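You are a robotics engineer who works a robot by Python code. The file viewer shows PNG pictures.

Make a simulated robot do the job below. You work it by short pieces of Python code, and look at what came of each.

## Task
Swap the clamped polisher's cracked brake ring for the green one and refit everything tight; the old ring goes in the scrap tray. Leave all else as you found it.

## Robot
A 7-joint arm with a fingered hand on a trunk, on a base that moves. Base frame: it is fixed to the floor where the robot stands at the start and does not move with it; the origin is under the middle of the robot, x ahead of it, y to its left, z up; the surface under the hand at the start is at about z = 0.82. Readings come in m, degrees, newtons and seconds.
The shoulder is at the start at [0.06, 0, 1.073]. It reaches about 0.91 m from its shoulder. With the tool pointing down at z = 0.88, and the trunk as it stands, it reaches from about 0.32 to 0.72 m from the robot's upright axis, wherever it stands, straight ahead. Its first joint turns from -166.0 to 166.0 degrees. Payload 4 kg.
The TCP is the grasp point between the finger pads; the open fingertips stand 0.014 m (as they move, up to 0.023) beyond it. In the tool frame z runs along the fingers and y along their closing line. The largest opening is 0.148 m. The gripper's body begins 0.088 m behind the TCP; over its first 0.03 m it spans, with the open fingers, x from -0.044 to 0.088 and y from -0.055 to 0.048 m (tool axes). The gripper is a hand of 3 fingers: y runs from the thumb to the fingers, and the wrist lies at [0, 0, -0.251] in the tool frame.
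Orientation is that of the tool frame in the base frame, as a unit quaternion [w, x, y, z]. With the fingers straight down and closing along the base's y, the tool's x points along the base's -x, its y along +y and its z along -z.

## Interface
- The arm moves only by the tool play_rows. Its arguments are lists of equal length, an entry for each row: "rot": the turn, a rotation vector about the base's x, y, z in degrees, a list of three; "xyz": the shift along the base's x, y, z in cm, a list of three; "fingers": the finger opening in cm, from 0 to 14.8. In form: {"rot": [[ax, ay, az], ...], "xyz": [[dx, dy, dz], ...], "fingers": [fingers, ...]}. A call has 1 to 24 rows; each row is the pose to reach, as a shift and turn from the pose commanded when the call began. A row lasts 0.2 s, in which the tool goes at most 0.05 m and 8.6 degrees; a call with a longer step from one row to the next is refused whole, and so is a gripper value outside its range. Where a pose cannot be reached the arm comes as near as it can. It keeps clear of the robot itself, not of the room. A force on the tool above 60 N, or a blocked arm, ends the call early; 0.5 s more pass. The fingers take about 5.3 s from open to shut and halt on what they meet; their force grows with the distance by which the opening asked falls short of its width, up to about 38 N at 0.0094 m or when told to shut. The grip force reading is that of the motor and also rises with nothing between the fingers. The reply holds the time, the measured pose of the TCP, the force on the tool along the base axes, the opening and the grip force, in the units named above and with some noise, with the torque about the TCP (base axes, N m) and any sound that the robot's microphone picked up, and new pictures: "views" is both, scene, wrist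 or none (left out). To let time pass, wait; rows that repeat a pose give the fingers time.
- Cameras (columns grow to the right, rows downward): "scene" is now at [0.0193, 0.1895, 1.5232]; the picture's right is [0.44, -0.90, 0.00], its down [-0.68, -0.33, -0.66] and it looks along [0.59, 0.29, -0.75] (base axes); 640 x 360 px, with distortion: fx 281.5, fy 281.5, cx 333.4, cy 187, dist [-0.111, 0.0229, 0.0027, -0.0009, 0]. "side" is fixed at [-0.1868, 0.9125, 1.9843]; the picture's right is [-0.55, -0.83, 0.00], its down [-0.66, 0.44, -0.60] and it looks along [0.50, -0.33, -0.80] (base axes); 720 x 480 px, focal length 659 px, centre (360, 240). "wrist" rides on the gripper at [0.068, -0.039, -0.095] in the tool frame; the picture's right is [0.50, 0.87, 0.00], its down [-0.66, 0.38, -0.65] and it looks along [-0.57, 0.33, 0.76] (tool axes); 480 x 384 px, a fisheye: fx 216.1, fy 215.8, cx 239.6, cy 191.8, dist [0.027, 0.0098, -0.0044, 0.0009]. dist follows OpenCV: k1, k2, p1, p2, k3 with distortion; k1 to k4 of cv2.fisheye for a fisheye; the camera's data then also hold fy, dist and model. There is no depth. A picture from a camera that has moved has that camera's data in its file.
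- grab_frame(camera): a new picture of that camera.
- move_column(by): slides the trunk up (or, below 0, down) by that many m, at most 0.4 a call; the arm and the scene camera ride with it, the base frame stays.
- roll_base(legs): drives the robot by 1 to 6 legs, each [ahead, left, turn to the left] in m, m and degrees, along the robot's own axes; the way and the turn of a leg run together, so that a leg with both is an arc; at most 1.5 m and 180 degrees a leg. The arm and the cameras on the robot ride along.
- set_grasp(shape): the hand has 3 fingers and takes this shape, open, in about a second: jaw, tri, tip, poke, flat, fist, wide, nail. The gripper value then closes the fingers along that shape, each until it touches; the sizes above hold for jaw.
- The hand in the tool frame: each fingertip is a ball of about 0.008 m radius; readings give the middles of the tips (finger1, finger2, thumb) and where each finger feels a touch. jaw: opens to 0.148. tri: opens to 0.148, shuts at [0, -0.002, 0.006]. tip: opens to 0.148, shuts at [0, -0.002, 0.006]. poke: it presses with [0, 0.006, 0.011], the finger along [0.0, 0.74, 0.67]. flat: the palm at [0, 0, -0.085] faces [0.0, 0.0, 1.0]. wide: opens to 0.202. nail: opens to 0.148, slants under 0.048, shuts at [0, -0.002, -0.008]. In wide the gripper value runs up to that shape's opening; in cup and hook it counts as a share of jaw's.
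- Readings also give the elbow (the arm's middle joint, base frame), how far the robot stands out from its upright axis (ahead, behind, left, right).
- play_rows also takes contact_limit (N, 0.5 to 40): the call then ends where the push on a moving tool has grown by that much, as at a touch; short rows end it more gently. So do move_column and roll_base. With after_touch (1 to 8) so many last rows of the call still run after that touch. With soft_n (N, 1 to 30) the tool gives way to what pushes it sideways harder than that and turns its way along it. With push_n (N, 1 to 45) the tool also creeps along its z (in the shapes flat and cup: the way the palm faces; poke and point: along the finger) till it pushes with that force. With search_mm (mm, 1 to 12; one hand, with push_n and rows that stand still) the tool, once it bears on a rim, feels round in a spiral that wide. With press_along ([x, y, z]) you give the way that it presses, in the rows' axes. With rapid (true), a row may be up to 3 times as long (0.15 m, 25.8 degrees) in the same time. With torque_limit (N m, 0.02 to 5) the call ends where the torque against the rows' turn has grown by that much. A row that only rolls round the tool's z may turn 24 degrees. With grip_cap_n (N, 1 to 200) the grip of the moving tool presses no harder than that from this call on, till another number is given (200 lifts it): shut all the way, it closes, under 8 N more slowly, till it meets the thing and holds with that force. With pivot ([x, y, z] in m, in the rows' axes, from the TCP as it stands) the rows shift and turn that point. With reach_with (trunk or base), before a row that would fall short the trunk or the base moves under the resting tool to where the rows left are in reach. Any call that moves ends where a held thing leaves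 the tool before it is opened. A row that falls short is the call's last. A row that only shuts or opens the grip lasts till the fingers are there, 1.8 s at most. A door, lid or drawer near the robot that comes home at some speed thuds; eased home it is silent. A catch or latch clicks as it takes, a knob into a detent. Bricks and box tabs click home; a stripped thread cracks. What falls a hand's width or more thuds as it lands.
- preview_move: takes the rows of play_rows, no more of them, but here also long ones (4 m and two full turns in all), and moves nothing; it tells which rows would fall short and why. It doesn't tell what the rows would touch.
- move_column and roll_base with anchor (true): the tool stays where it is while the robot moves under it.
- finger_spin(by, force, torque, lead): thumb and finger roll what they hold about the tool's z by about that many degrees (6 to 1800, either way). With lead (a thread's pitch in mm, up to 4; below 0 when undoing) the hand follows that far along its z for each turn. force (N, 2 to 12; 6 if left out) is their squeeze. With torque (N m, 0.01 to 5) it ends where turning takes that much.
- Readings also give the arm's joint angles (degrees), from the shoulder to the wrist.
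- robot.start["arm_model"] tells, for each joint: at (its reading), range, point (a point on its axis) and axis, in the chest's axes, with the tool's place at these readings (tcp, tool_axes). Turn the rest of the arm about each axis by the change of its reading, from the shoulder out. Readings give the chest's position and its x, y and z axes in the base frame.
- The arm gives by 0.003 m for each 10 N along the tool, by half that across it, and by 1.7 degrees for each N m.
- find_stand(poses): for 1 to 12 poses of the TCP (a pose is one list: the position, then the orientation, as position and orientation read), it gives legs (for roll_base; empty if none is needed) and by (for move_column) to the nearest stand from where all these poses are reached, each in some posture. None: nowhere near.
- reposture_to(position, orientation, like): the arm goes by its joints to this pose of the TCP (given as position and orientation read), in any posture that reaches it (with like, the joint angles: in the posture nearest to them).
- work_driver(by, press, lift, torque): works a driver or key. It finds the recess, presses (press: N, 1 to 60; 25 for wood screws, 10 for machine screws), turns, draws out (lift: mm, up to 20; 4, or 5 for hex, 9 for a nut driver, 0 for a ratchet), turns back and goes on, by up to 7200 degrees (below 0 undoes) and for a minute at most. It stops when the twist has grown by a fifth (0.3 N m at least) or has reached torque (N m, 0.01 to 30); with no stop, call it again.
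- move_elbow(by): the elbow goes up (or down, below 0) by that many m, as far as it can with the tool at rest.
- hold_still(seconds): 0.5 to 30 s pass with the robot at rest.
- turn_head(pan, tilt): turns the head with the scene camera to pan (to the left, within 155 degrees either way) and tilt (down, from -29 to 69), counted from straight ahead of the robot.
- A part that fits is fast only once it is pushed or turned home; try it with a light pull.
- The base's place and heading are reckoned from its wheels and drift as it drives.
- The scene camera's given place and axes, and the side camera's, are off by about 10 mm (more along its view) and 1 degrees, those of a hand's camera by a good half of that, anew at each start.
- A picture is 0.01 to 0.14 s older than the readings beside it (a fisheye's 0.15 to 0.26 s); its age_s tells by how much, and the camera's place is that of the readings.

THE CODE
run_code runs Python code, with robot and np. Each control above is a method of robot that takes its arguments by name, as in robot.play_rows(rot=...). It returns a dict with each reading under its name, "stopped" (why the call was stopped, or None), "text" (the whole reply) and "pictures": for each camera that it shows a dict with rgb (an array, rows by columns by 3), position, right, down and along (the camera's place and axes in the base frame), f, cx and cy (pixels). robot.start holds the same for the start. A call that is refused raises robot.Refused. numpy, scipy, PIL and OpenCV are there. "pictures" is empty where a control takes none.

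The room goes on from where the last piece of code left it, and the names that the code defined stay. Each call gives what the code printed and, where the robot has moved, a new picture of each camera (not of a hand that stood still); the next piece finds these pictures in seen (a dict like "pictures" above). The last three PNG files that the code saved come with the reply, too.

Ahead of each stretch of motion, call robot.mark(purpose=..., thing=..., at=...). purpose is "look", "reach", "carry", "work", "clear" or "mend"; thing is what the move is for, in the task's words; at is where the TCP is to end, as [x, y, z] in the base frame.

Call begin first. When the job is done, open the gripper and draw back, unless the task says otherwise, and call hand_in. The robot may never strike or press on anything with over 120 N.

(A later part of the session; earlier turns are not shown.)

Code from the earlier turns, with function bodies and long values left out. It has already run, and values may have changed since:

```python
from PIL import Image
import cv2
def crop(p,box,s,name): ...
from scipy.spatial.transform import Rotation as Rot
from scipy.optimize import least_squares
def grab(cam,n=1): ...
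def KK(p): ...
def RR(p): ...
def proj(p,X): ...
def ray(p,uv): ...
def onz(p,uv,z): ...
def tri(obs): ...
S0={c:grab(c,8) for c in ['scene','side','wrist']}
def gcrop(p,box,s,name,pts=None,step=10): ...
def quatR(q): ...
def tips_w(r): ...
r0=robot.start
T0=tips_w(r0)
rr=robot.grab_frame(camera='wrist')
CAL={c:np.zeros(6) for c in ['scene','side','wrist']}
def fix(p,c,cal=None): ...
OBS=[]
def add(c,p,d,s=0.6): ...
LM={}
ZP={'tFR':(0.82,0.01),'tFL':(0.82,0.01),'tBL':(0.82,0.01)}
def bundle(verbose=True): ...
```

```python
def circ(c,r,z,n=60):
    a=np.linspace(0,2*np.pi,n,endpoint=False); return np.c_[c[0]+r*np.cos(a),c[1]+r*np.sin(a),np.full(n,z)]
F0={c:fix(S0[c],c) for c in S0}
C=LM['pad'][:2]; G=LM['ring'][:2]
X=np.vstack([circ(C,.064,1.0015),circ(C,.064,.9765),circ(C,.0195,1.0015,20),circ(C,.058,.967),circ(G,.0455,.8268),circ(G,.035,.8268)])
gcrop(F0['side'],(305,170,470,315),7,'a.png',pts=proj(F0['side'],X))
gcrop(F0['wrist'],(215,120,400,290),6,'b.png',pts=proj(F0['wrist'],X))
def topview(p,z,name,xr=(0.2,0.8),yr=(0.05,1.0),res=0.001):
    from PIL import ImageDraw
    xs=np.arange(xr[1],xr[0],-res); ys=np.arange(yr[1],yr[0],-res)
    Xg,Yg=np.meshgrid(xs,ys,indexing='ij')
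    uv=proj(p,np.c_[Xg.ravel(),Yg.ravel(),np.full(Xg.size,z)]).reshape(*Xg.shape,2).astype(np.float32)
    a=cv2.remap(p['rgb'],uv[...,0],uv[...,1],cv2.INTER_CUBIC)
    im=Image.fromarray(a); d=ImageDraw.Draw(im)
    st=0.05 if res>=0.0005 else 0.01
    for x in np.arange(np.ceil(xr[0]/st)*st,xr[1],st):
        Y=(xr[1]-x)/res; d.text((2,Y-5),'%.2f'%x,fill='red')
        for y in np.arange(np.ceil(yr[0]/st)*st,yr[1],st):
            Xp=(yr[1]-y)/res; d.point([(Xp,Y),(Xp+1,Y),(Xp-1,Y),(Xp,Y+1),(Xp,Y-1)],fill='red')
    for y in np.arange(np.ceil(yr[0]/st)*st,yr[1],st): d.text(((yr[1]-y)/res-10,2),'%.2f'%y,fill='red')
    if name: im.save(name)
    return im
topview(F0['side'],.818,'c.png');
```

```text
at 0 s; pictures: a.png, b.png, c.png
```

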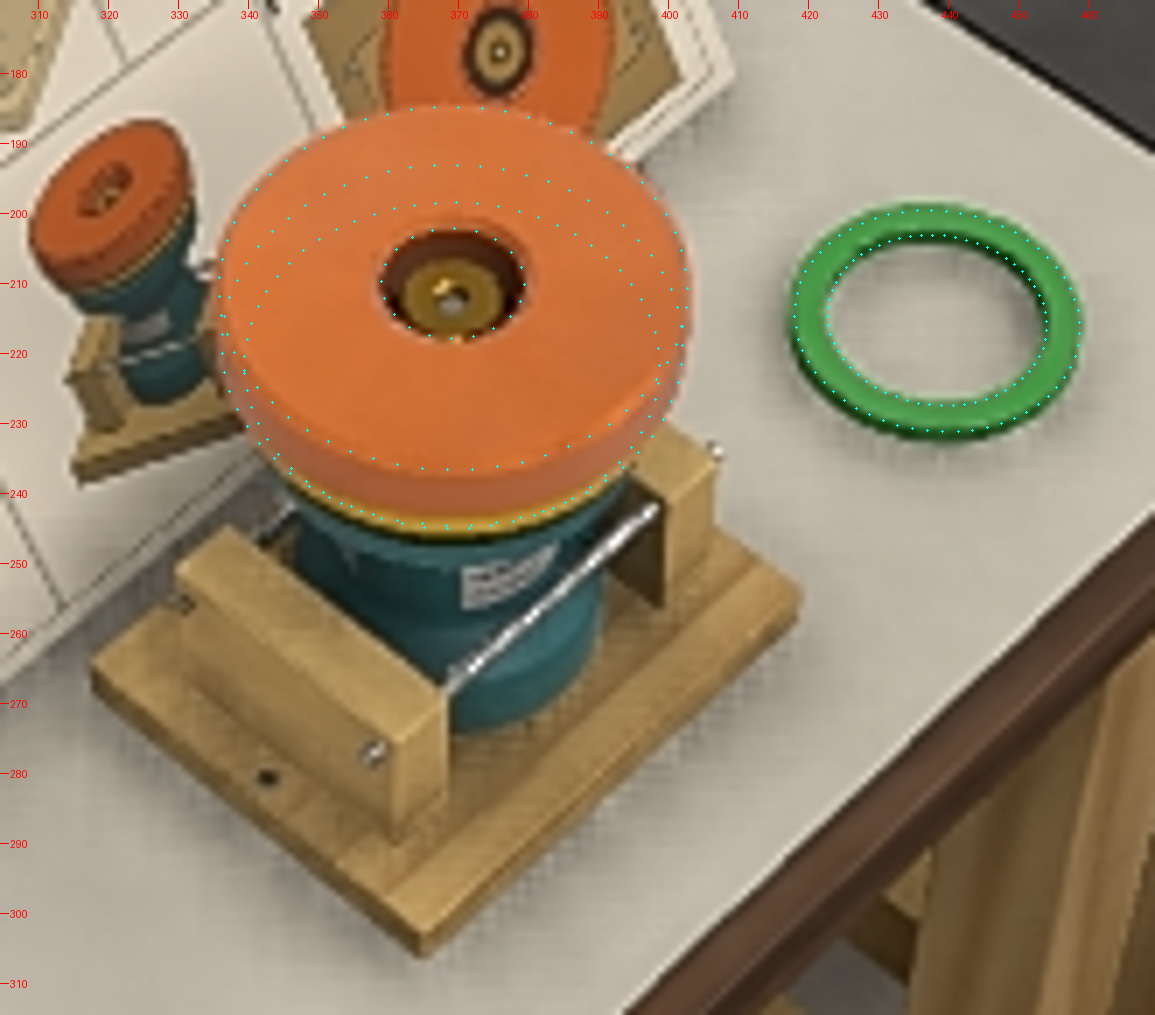

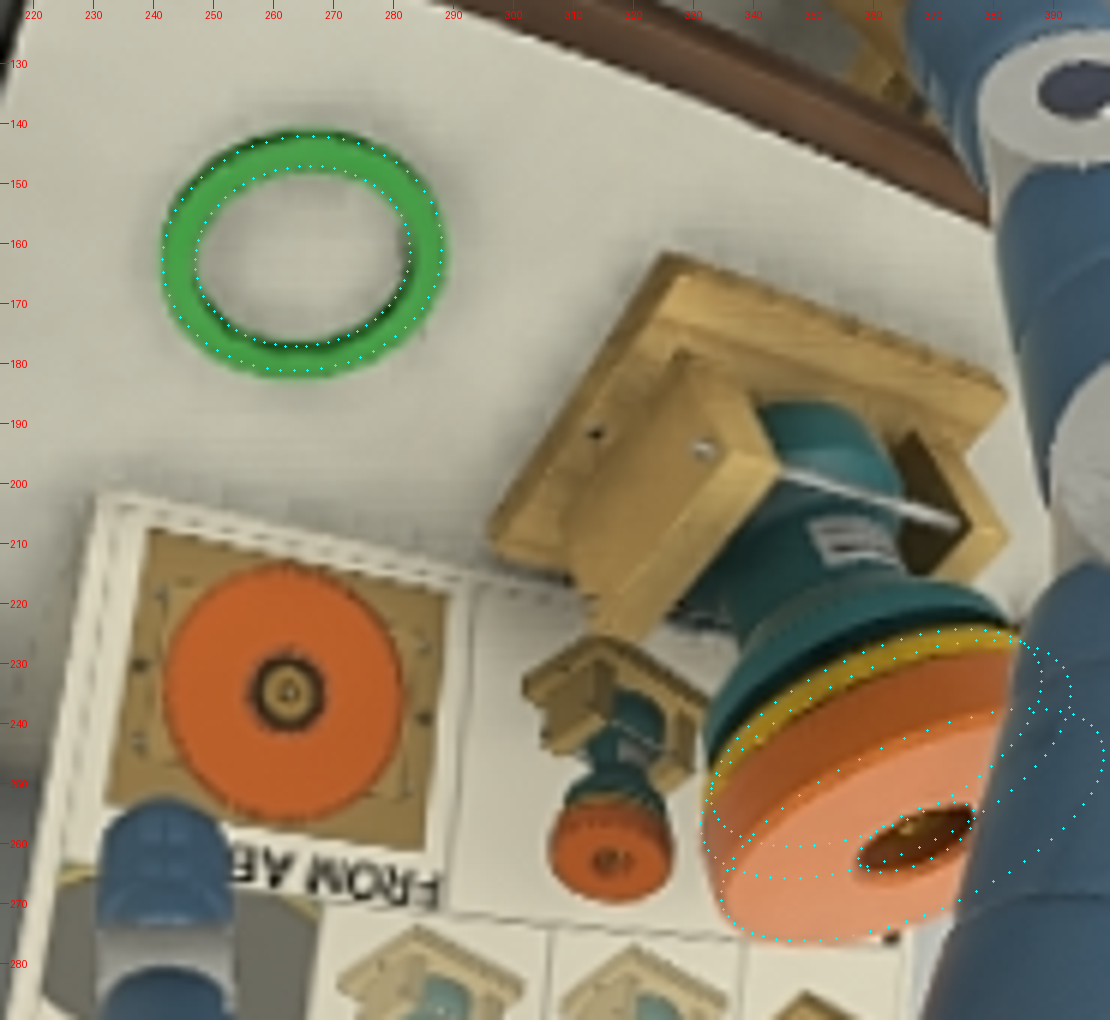

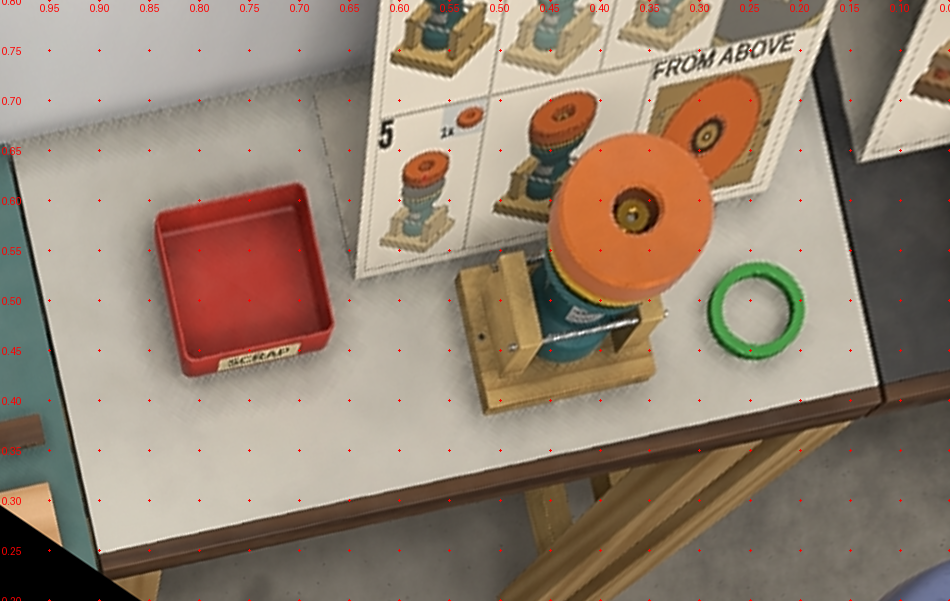

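```python
n=np.array([0.977,0.212])
for uv in [(243,296),(213,321),(368,334),(390,336),(97,279)]:
    X=onz(F0['scene'],uv,0)[0]; print(X, X[:2]@n)
print(onz(F0['side'],[(438,382),(459,361)],0))
# tray rim corners
for a,b in [((232.7,271.3),(269.5,150)),((280,313),(253.5,180)),((223.5,360),(212,171.5)),((176.5,316.5),(231,144))]:
    print(tri([(F0['side'],a),(F0['scene'],b)]))
# finger profile
tc=np.array(r0['position']); e=np.array([.866,.5,0]); nn=np.array([-.5,.866,0])
for (X,Y),off in [((1277,187),.012),((1252,211),.011),((1244,231),0),((1325,152),0)]:
    d=ray(F0['side'],(80+X/3-.5,50+Y/3-.5))[0]; o=F0['side']['position']
    t=((tc-o)@nn+off)/(d@nn); Q=o+t*d-tc; print(round(Q@e,4),round(-Q[2],4))
def Rdown(psi): return Rot.from_euler('z',psi,degrees=True)*Rot.from_matrix(np.diag([-1,1,-1.]))
def Q(R): q=R.as_quat(); return [q[3],q[0],q[1],q[2]]
poses=[[.467,.45,1.1]+Q(Rdown(-30)),[.467,.45,.96]+Q(Rdown(-30)),[.484,.2485,.84]+Q(Rdown(-30)),[.484,.2485,1.04]+Q(Rdown(-30)),[.51,.765,.84]+Q(Rdown(0)),[.51,.765,.95]+Q(Rdown(0)),[.34,.81,.84]+Q(Rdown(15)),[.395,.61,.84]+Q(Rdown(-30))]
print(robot.find_stand(poses=poses)['text'])
```

```text
[0.294  0.8435 0.    ] 0.46611267609681073
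[0.1146 0.9019 0.    ] 0.3031800390734552
[0.4196 0.173  0.    ] 0.4466696144476274
[0.4581 0.0705 0.    ] 0.4624879355198866
[-0.0469  1.6696  0.    ] 0.30808897842302313
[[0.4225 0.2025 0.    ]
 [0.4421 0.0993 0.    ]]
(array([0.5924, 0.7051, 0.8527]), [array([-0.1, -0.4]), array([-0.1,  0.2])])
(array([0.4563, 0.6729, 0.8472]), [array([-0.5, -1.1]), array([-0.4,  0.7])])
(array([0.4225, 0.8133, 0.8541]), [array([-0.2, -0.5]), array([-0.1,  0.3])])
(array([0.5573, 0.8465, 0.8544]), [array([-0. , -0.1]), array([-0.,  0.])])
0.0661 -0.0486
0.0783 -0.0229
0.0826 0.0055
0.0445 -0.0755
legs: [[0.075, 0.45, 0.0]]
by: 0.0
at 0 s; pictures: scene, wrist, side
```

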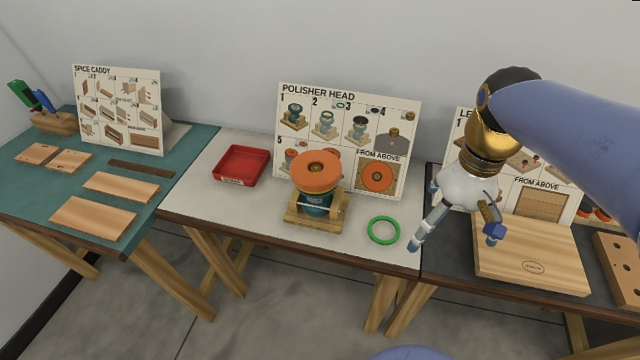

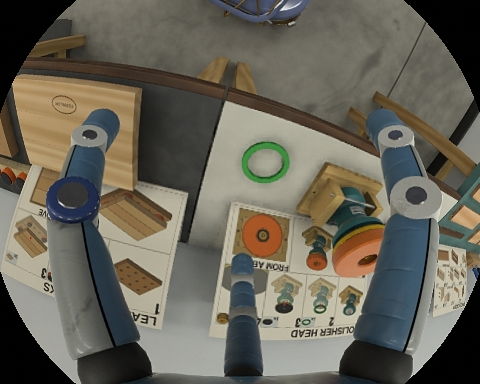

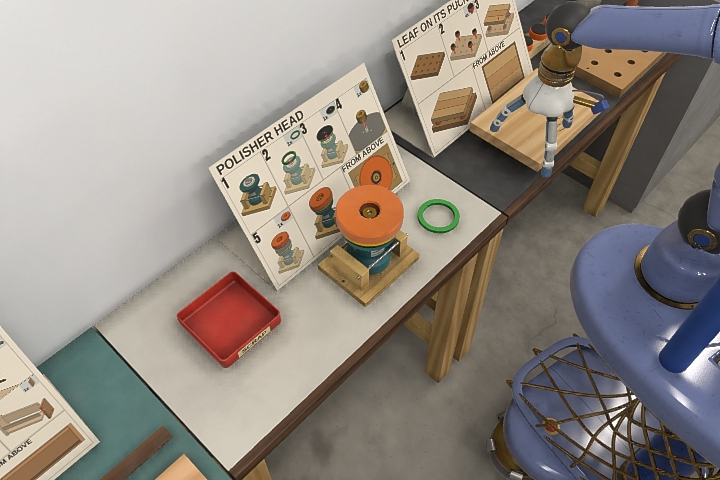

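```python
st=np.array([-0.04,0.49,0])
for X,ps in [([.467,.45,1.1],-30),([.467,.45,.96],-30),([.484,.2485,.84],-30),([.484,.2485,1.04],-30),([.51,.765,.84],0),([.51,.765,1.0],0),([.34,.81,.84],15),([.395,.61,.84],-30)]:
    d=(np.array(X)-st-np.array(r0['position']))*100
    print(X,robot.preview_move(rot=[[0,0,ps]],xyz=[d.tolist()],fingers=[14.8])['text'])
```

```text
[0.467, 0.45, 1.1] every row is in reach
fingertips at the last pose, as now bent (base frame): [[0.465, 0.031, 1.094], [0.588, -0.04, 1.094], [0.465, -0.111, 1.094]]
[0.467, 0.45, 0.96] every row is in reach
fingertips at the last pose, as now bent (base frame): [[0.465, 0.031, 0.954], [0.588, -0.04, 0.954], [0.465, -0.111, 0.954]]
[0.484, 0.2485, 0.84] every row is in reach
fingertips at the last pose, as now bent (base frame): [[0.482, -0.171, 0.834], [0.605, -0.242, 0.834], [0.482, -0.313, 0.834]]
[0.484, 0.2485, 1.04] every row is in reach
fingertips at the last pose, as now bent (base frame): [[0.482, -0.171, 1.034], [0.605, -0.242, 1.034], [0.482, -0.313, 1.034]]
[0.51, 0.765, 0.84] every row is in reach
fingertips at the last pose, as now bent (base frame): [[0.478, 0.316, 0.834], [0.62, 0.316, 0.834], [0.549, 0.193, 0.834]]
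[0.51, 0.765, 1.0] every row is in reach
fingertips at the last pose, as now bent (base frame): [[0.478, 0.316, 0.994], [0.62, 0.316, 0.994], [0.549, 0.193, 0.994]]
[0.34, 0.81, 0.84] every row is in reach
fingertips at the last pose, as now bent (base frame): [[0.3, 0.341, 0.834], [0.437, 0.378, 0.834], [0.4, 0.24, 0.834]]
[0.395, 0.61, 0.84] every row is in reach
fingertips at the last pose, as now bent (base frame): [[0.393, 0.191, 0.834], [0.516, 0.12, 0.834], [0.393, 0.049, 0.834]]
at 0 s; pictures: scene, wrist, side
```

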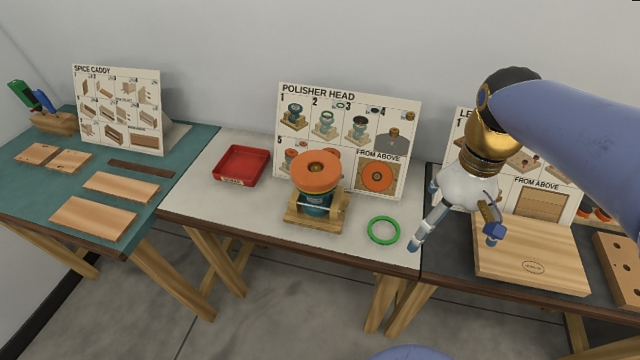

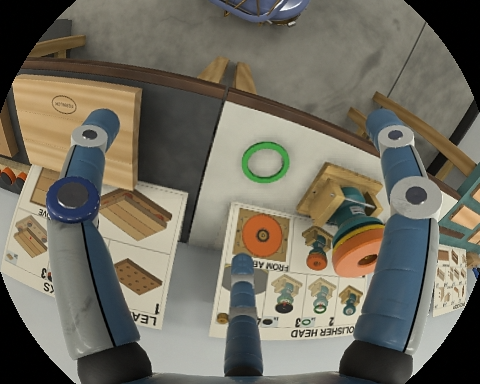

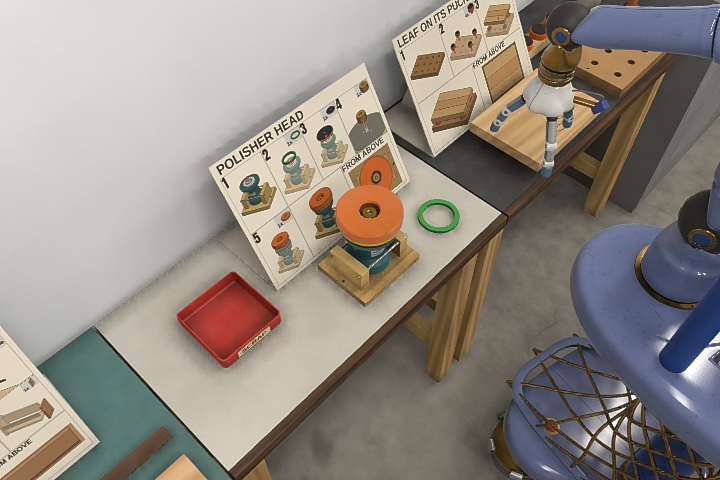

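```python
robot.mark(purpose="reach",thing="polisher's foam pad",at=[0.467,0.45,1.0])
r=robot.roll_base(legs=[[-0.04,0.49,0]]); print(r['text'])
r=robot.turn_head(pan=-12,tilt=50); print(r['text'])
r1=r
S1={c:grab(c,8) for c in ['scene','side','wrist']}
names=list(LM)
for c,f,s in [('scene','a.png',3),('wrist','b.png',3)]:
    p=fix(S1[c],c); uv=proj(p,np.vstack([[LM[k] for k in names],tips_w(r)]))
    gcrop(p,(130,40,600,330) if c=='scene' else (0,0,480,384),s,f,pts=uv,step=20)
    print(c,dict(zip(names+['f1','f2','th'],np.round(uv,1).tolist())))
```

```text
time: 3.9
position: [0.3369, 0.6159, 1.0898]
orientation: [-0.001, 0.001, 1.0, 0.0]
ft_force: [-0.2, -0.2, -0.2]
torque: [0.03, -0.01, 0.0]
opening: 0.1479
gripper_force: 0.0
shape: jaw
fingertips: [[0.0714, 0.0409, 0.0061], [-0.071, 0.0407, 0.0061], [0.0, -0.0817, 0.006]]
joint angles: [-18.6, -2.5, 3.7, 111.3, 0.1, 71.2, -67.7]
elbow: [0.0393, 0.4948, 1.4093]
trunk travel left (down, up): [-0.508, 0.082]
robot x, y, heading: [-0.0347, 0.489, -0.3]
stands out: [0.457, 0.294, 0.34, 0.296]
chest position: [-0.0374, 0.4884, 1.0729]
chest axes: [[1.0, -0.0019, -0.0001], [0.0019, 1.0, 0.0005], [0.0001, -0.0005, 1.0]]
head pan, tilt: [25.9, 48.8]
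time: 5.3
position: [0.3368, 0.6164, 1.0898]
orientation: [-0.001, 0.001, 1.0, 0.0]
ft_force: [-0.6, 0.3, 0.5]
torque: [-0.03, -0.01, 0.02]
opening: 0.1479
gripper_force: 0.1
shape: jaw
fingertips: [[0.0714, 0.0409, 0.0061], [-0.071, 0.0407, 0.0061], [0.0, -0.0817, 0.006]]
joint angles: [-18.6, -2.5, 3.7, 111.3, 0.2, 71.2, -67.7]
elbow: [0.0393, 0.4948, 1.4093]
trunk travel left (down, up): [-0.508, 0.082]
robot x, y, heading: [-0.0347, 0.4888, -0.3]
stands out: [0.457, 0.294, 0.323, 0.296]
chest position: [-0.0375, 0.4888, 1.0729]
chest axes: [[1.0, -0.0019, 0.0], [0.0019, 1.0, -0.0001], [0.0, 0.0001, 1.0]]
head pan, tilt: [-11.9, 50.1]
scene {'boltR': [384.8, 193.2], 'cBL': [285.2, 201.8], 'cBR': [403.9, 161.7], 'cTL': [256.2, 100.4], 'cTR': [392.9, 70.4], 'fa': [380.2, 150.9], 'pad': [357.8, 163.0], 'ring': [414.9, 189.9], 'screwR': [377.3, 193.5], 'tBL': [175.8, 186.5], 'tFL': [190.6, 310.3], 'tFR': [460.1, 202.8], 'f1': [273.7, 229.7], 'f2': [269.2, 169.5], 'th': [335.7, 187.1]}
wrist {'boltR': [68.7, 93.0], 'cBL': [208.6, 169.8], 'cBR': [37.3, 131.2], 'cTL': [178.2, 324.8], 'cTR': [-8.0, 258.9], 'fa': [51.5, 162.0], 'pad': [64.5, 161.8], 'ring': [41.3, 83.0], 'screwR': [84.0, 103.9], 'tBL': [296.2, 248.4], 'tFL': [385.3, 127.1], 'tFR': [9.5, 37.1], 'f1': [381.5, 121.0], 'f2': [241.2, 260.6], 'th': [103.3, 121.4]}
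at 5 s; pictures: scene, wrist, side, a.png, b.png
```

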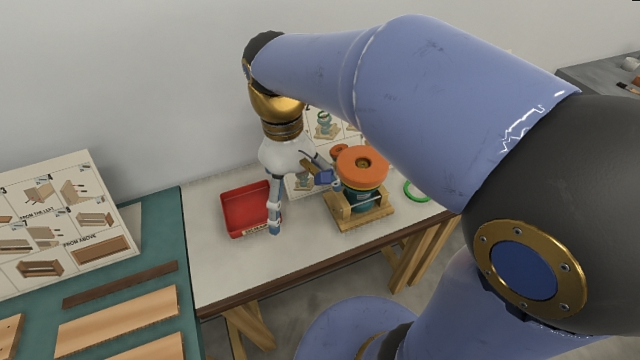

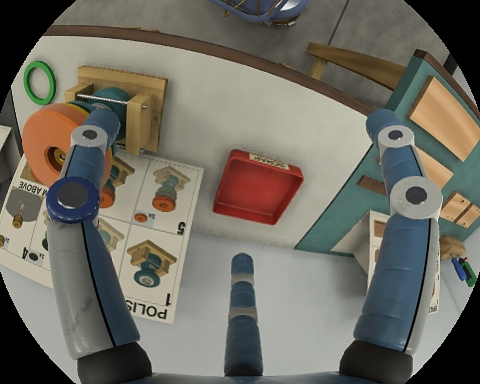

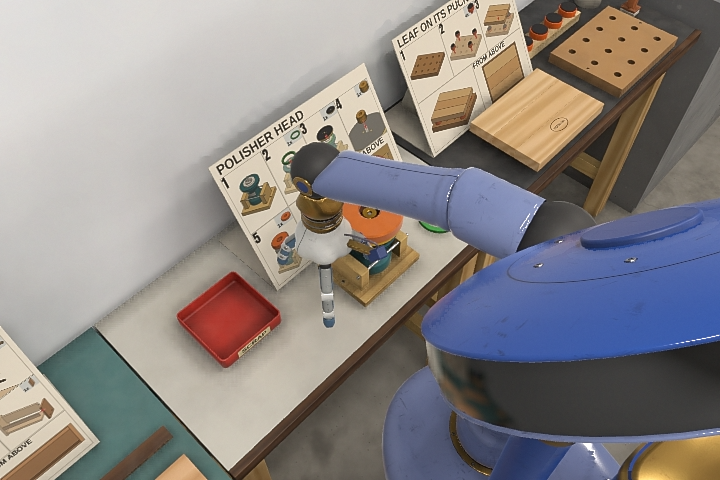

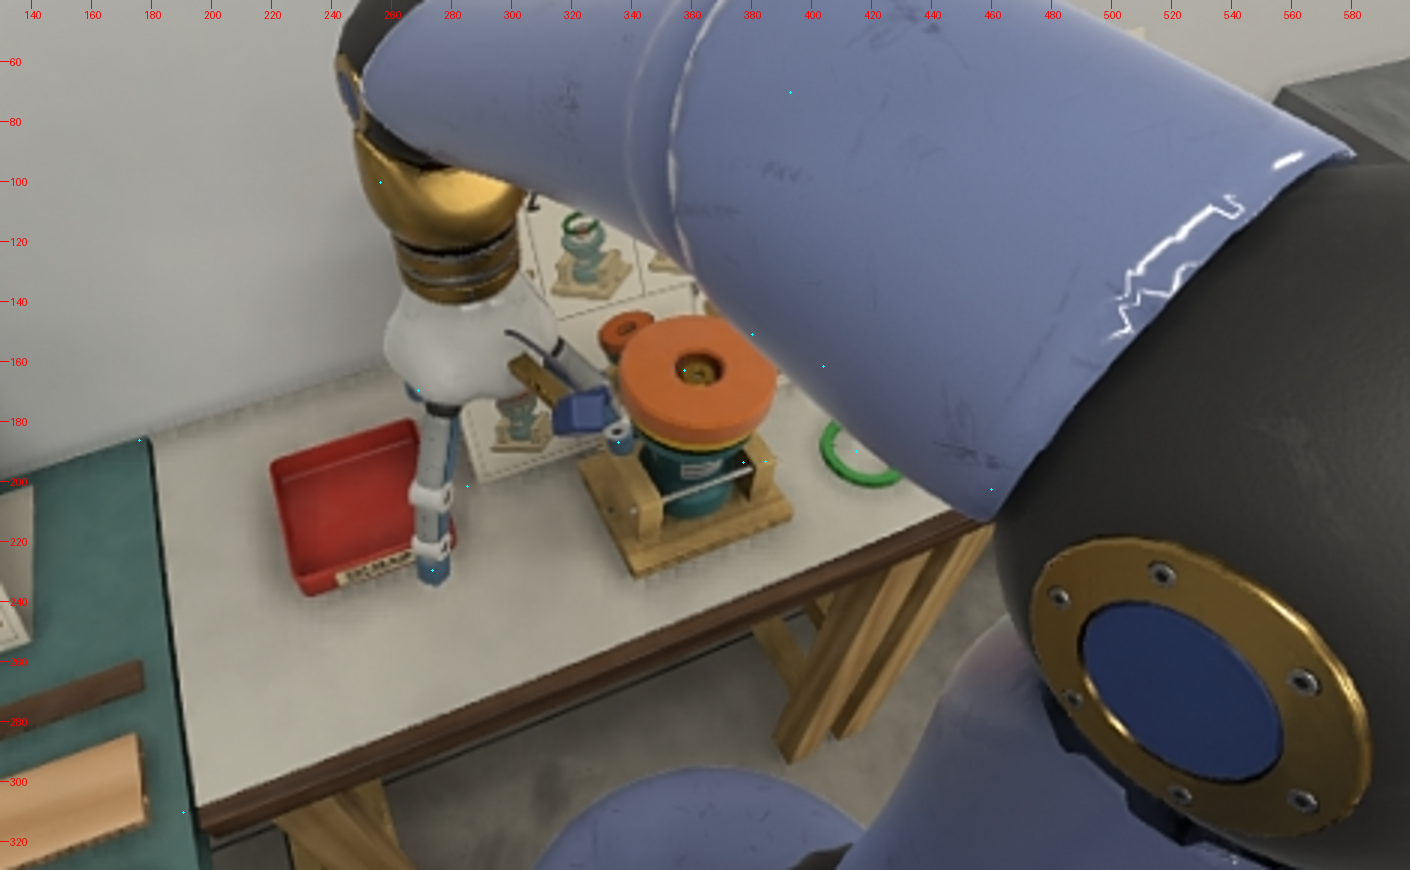

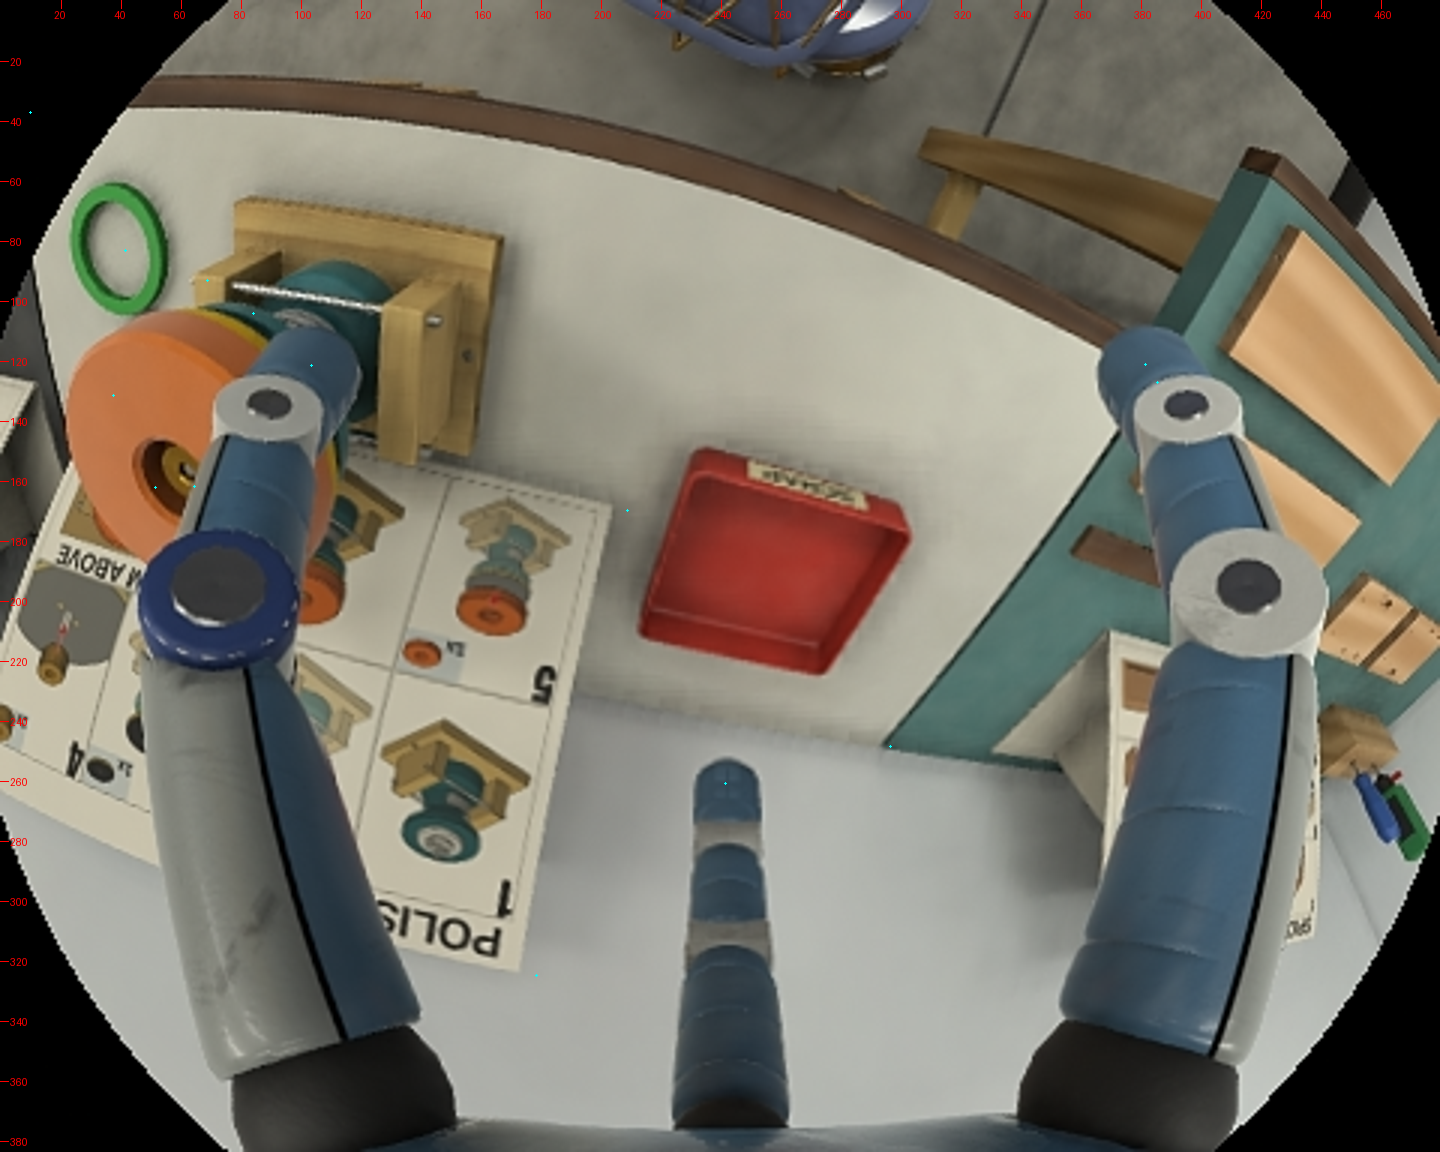

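```python
DR=np.zeros(4)
def drift(X,D):
    R=Rot.from_euler('z',D[2]); c=np.array([0,.45,0]); return R.apply(X-c)+c+np.array([D[0],D[1],D[3]])
for c in S0: S0[c]['old']=True
_fix=fix
def fix(p,c,cal=None,D=None):
    q=_fix(p,c,cal); D=DR if D is None else D
    if c=='side' or p.get('old'):
        R=Rot.from_euler('z',D[2]); q['position']=drift(q['position'],D)
        for k in ['right','down','along']: q[k]=R.apply(q[k])
    return q
add('wrist',S1['wrist'],dict(cBL=(203.2,167.5),cTL=(172.8,323.2),ring=(38.5,82.8),boltR=(64.5,92.5),tBL=(294.5,247.8),boltL=(144.8,106.5),screwL=(155.2,117.8)))
add('side',S0['side'],dict(boltL=(358.1,276.6),screwL=(342.8,280.5)))
add('scene',S1['scene'],dict(pad=(362.8,162.2),cBL=(288.8,199.8),tBL=(179.2,185.5),tFL=(195.2,308.8),boltL=(340.5,209.8),screwL=(333.2,209.2)))
T1=tips_w(r1)
OBS.append(('scene',S1['scene'],T1[0],np.array([273.8,229.8]),1.0))
OBS.append(('side',S1['side'],T1[0],np.array([329,322.5]),1.5))
def bundle(verbose=True):
    global DR
    names=sorted({o[2] for o in OBS if isinstance(o[2],str)})
    for n in names:
        if n not in LM: LM[n]=tri([(fix(o[1],o[0]),o[3]) for o in OBS if isinstance(o[2],str) and o[2]==n])[0]
    cs=list(CAL)
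    def res(x):
        cal={c:x[6*i:6*i+6] for i,c in enumerate(cs)}; D=x[18:22]; L={n:x[22+3*i:25+3*i] for i,n in enumerate(names)}
        out=[]; cache={}
        for c,p,k,uv,s in OBS:
            if id(p) not in cache: cache[id(p)]=fix(p,c,cal[c],D)
            X=L[k] if isinstance(k,str) else (drift(k,D) if p.get('old') else k)
            out+=list((proj(cache[id(p)],X)[0]-uv)/s)
        for c in cs:
            m=.55 if c=='wrist' else 1
            out+=list(cal[c]/(m*np.array([.007,.007,.02,.012,.012,.012])))
        out+=list(D/np.array([.02,.02,.02,.001]))
        for n,(z,s) in ZP.items(): out.append((L[n][2]-z)/s)
        out+=[(L['tFR'][2]-L['tFL'][2])/.001,(L['tFR'][2]-L['tBL'][2])/.001,(L['cTL'][2]-L['cTR'][2])/.001]
        return np.array(out)
    x0=np.concatenate([CAL[c] for c in cs]+[DR]+[LM[n] for n in names])
    s=least_squares(res,x0,loss='soft_l1',x_scale=0.01)
    for i,c in enumerate(cs): CAL[c]=s.x[6*i:6*i+6]
    DR=s.x[18:22]
    for i,n in enumerate(names): LM[n]=s.x[22+3*i:25+3*i]
    if verbose:
        print(CAL,DR); 
        for n in names: print(n,LM[n])
        rs=res(s.x)
        for i,o in enumerate(OBS):
            if np.abs(rs[2*i:2*i+2]).max()>1.2: print('res',o[0],o[2],rs[2*i:2*i+2]*o[4])
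bundle()

# ---- motion helpers
ST={'p':np.array(r1['position']),'R':quatR(r1['orientation']),'g':14.8,'r':r1}
def brief(r):
    keys=['time','position','orientation','ft_force','torque','opening','gripper_force','fingertips']
    skip=('joint angles','elbow','trunk travel','robot x','stands out','chest','head pan','shape')
    print(' | '.join(l for l in r['text'].split('\n') if not l.startswith(skip)), '| stopped:',r['stopped'])
def sync(r):
    ST['p']=np.array(r['position']); ST['R']=quatR(r['orientation']); ST['r']=r
def play(ps,Rs,gs,resync=False,**kw):
    xyz=[((np.array(p)-ST['p'])*100).tolist() for p in ps]
    rot=[(R*ST['R'].inv()).as_rotvec(degrees=True).tolist() for R in Rs]
    r=robot.play_rows(rot=rot,xyz=xyz,fingers=[float(g) for g in gs],**kw)
    ST['g']=gs[-1]; ST['r']=r
    if r['stopped'] or resync or 'push_n' in kw or 'soft_n' in kw: sync(r)
    else: ST['p']=np.array(ps[-1],float); ST['R']=Rs[-1]
    brief(r); return r
def go(way,R=None,g=None,step=0.035,n=None,hold=0,blend=0.03,**kw):
    way=np.atleast_2d(np.array(way,float)); pts=np.vstack([ST['p'],way])
    path=[pts[0]]
    for i in range(1,len(pts)-1):
        a,b,c=pts[i-1],pts[i],pts[i+1]; la=np.linalg.norm(b-a); lc=np.linalg.norm(c-b)
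        A=b+(a-b)*min(blend/la,.5); Cc=b+(c-b)*min(blend/lc,.5)
        for t in np.linspace(0,1,9): path.append((1-t)**2*A+2*t*(1-t)*b+t*t*Cc)
    path.append(pts[-1]); path=np.array(path)
    s=np.r_[0,np.cumsum(np.linalg.norm(np.diff(path,axis=0),axis=1)+1e-9)]
    R=ST['R'] if R is None else R; rv=(R*ST['R'].inv()).as_rotvec()
    if n is None: n=int(max(2,np.ceil(1.35*s[-1]/step),np.ceil(1.35*np.degrees(np.linalg.norm(rv))/8)))
    t=np.arange(1,n+1)/n; u=.4*t+.6*(3*t*t-2*t**3)
    ps=[np.array([np.interp(x*s[-1],s,path[:,k]) for k in range(3)]) for x in u]
    Rs=[Rot.from_rotvec(rv*x)*ST['R'] for x in u]
    g=ST['g'] if g is None else g
    return play(ps+[ps[-1]]*hold,Rs+[Rs[-1]]*hold,[g]*(n+hold),**kw)
def grip(g,n=2,**kw): return play([ST['p']]*n,[ST['R']]*n,[g]*n,**kw)
C=LM['pad'][:2].copy()
robot.mark(purpose="reach",thing="polisher's foam pad",at=[C[0],C[1],1.0])
r2=go([[C[0]-.01,C[1]+.012,1.075],[C[0],C[1],1.04]],Rdown(-30),hold=1)
S2={c:grab(c,6) for c in ['scene','side','wrist']}
p=fix(S2['wrist'],'wrist'); z=LM['pad'][2]
uv=proj(p,np.vstack([[LM[k] for k in LM],tips_w(r2),circ(C,.065,z),circ(C,.0195,z,20)]))
gcrop(p,(0,0,480,384),3,'a.png',pts=uv,step=20)
```

```text
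{'scene': array([ 0.0068, -0.0006,  0.0291, -0.0107,  0.0013, -0.0136]), 'side': array([-0.0001,  0.0022,  0.0018, -0.0059,  0.0026,  0.0078]), 'wrist': array([-0.0012, -0.0023,  0.0079,  0.0016, -0.0037, -0.0005])} [ 0.002  -0.0117  0.0006 -0.    ]
boltL [0.4176 0.502  0.8863]
boltR [0.4478 0.3588 0.8878]
cBL [0.5188 0.6348 0.8247]
cBR [0.6084 0.2283 0.8272]
cTL [0.6657 0.6679 1.0832]
cTR [0.7543 0.26   1.0833]
fa [0.6211 0.3159 0.88  ]
pad [0.4696 0.4389 1.0005]
ring [0.4871 0.2369 0.8255]
screwL [0.4559 0.5135 0.8348]
screwR [0.4859 0.3629 0.8392]
tBL [0.6531 0.9807 0.8173]
tFL [0.2477 0.8898 0.8171]
tFR [0.4177 0.1108 0.8172]
res wrist cBR [ 0.6691 -0.7725]
res scene cBL [0.237  0.9131]
time: 8.0 | position: [0.4697, 0.4394, 1.0381] | orientation: [0.001, 0.258, 0.966, 0.0] | ft_force: [0.3, -0.8, 0.7] | torque: [0.04, 0.04, -0.03] | opening: 0.1479 | gripper_force: 0.0 | fingertips: [[0.0714, 0.0409, 0.0061], [-0.071, 0.0407, 0.0061], [0.0, -0.0817, 0.006]] | joints allow a turn about the tool's z of: [290.0, -110.0] | stopped: None
at 8 s; pictures: scene, wrist, side, a.png
```

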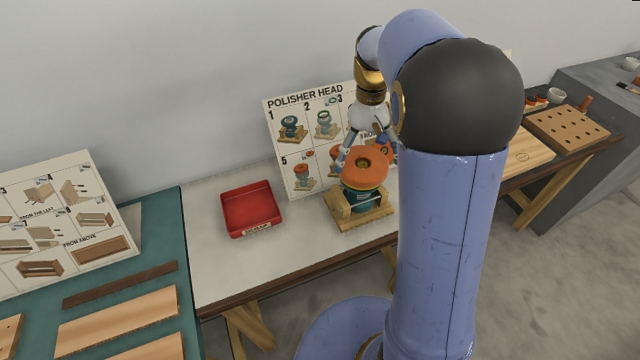

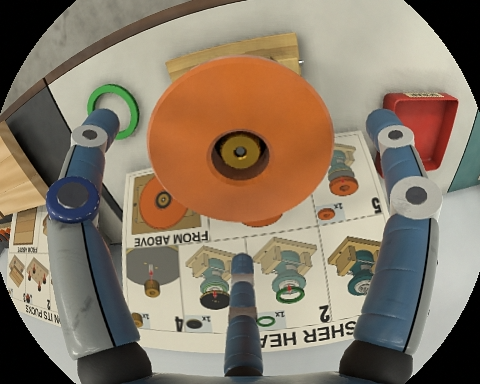

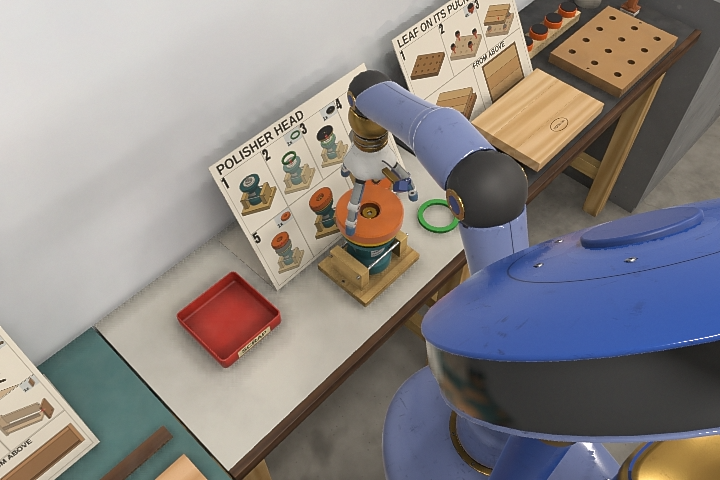

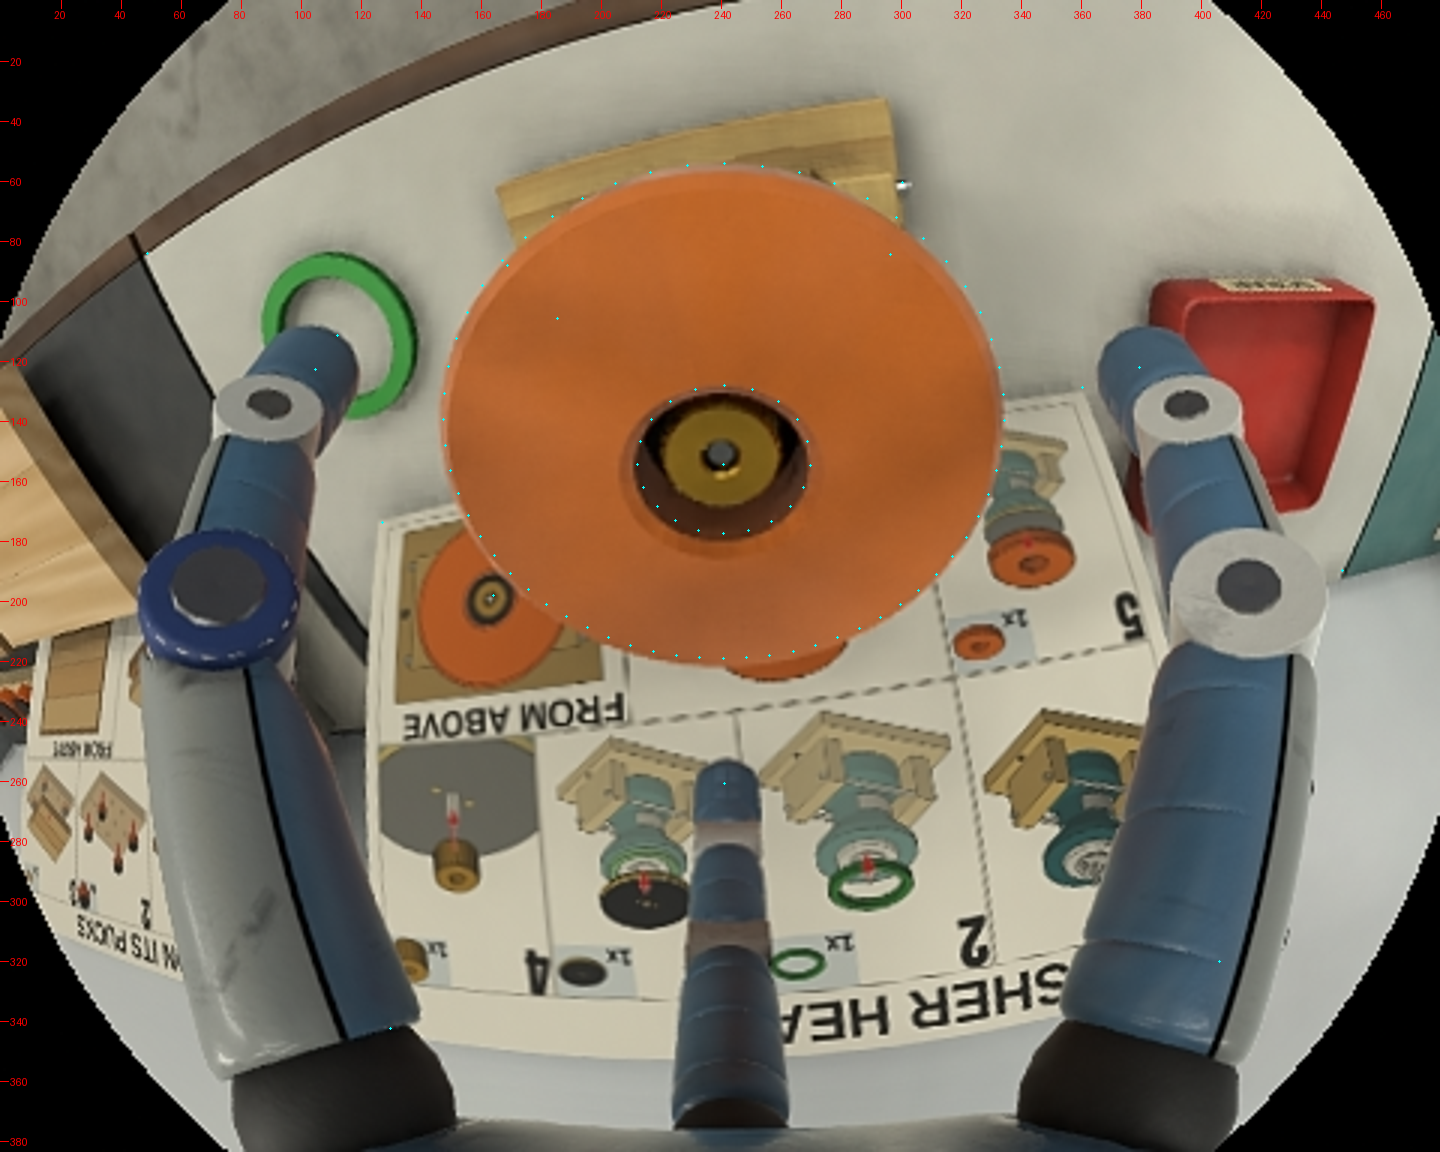

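```python
add('wrist',S2['wrist'],dict(pad=(239.8,158.3),boltL=(300.8,61.2),cBR=(126.2,173.5),cBL=(359.5,130.2),fa=(162.8,199.2),tFR=(48.5,84.8),tBL=(446.2,191.8)))
bundle()
T2=tips_w(r2)
for c,box,f in [('side',(320,130,430,260),'a.png'),('scene',(320,100,410,210),'b.png')]:
    p=fix(S2[c],c); print(proj(p,T2)); gcrop(p,box,8,f,pts=proj(p,T2))
Image.fromarray(S2['wrist']['rgb']).crop((120,220,390,345)).rotate(180).resize((1620,750),Image.LANCZOS).save('c.png')
print(S2['wrist']['position'],S2['wrist']['along'],r2['position'])
```

```text
{'scene': array([ 0.0064, -0.0001,  0.0272, -0.0085,  0.0016, -0.0126]), 'side': array([-0.0017,  0.0038, -0.0069, -0.005 ,  0.0017,  0.01  ]), 'wrist': array([-0.0019, -0.0036,  0.0078, -0.003 , -0.0044, -0.0016])} [ 0.0025 -0.0149  0.0001  0.0001]
boltL [0.4185 0.5015 0.8864]
boltR [0.4499 0.3566 0.8859]
cBL [0.5228 0.6346 0.8218]
cBR [0.6103 0.225  0.8264]
cTL [0.6697 0.6676 1.0836]
cTR [0.7577 0.2566 1.0839]
fa [0.6238 0.3127 0.8799]
pad [0.4723 0.4373 0.9999]
ring [0.4898 0.2338 0.8231]
screwL [0.457  0.5131 0.8352]
screwR [0.4884 0.3604 0.8377]
tBL [0.6591 0.9832 0.8152]
tFL [0.2495 0.892  0.8149]
tFR [0.4197 0.1069 0.8151]
res wrist cBR [ 0.9178 -0.982 ]
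res wrist cBL [0.1479 0.7206]
res wrist tBL [-1.0371  0.0606]
res scene cBL [0.4221 0.8921]
res wrist tBL [ 0.1764 -0.9388]
[[350.1426 231.6739]
 [345.4496 173.8652]
 [412.1523 197.8029]]
[[337.668  169.7676]
 [354.5349 131.7046]
 [396.4271 161.1918]]
[0.3908 0.4396 1.134 ] [ 0.6552  0.0016 -0.7554] [0.4697, 0.4394, 1.0381]
at 8 s; pictures: a.png, b.png, c.png
```

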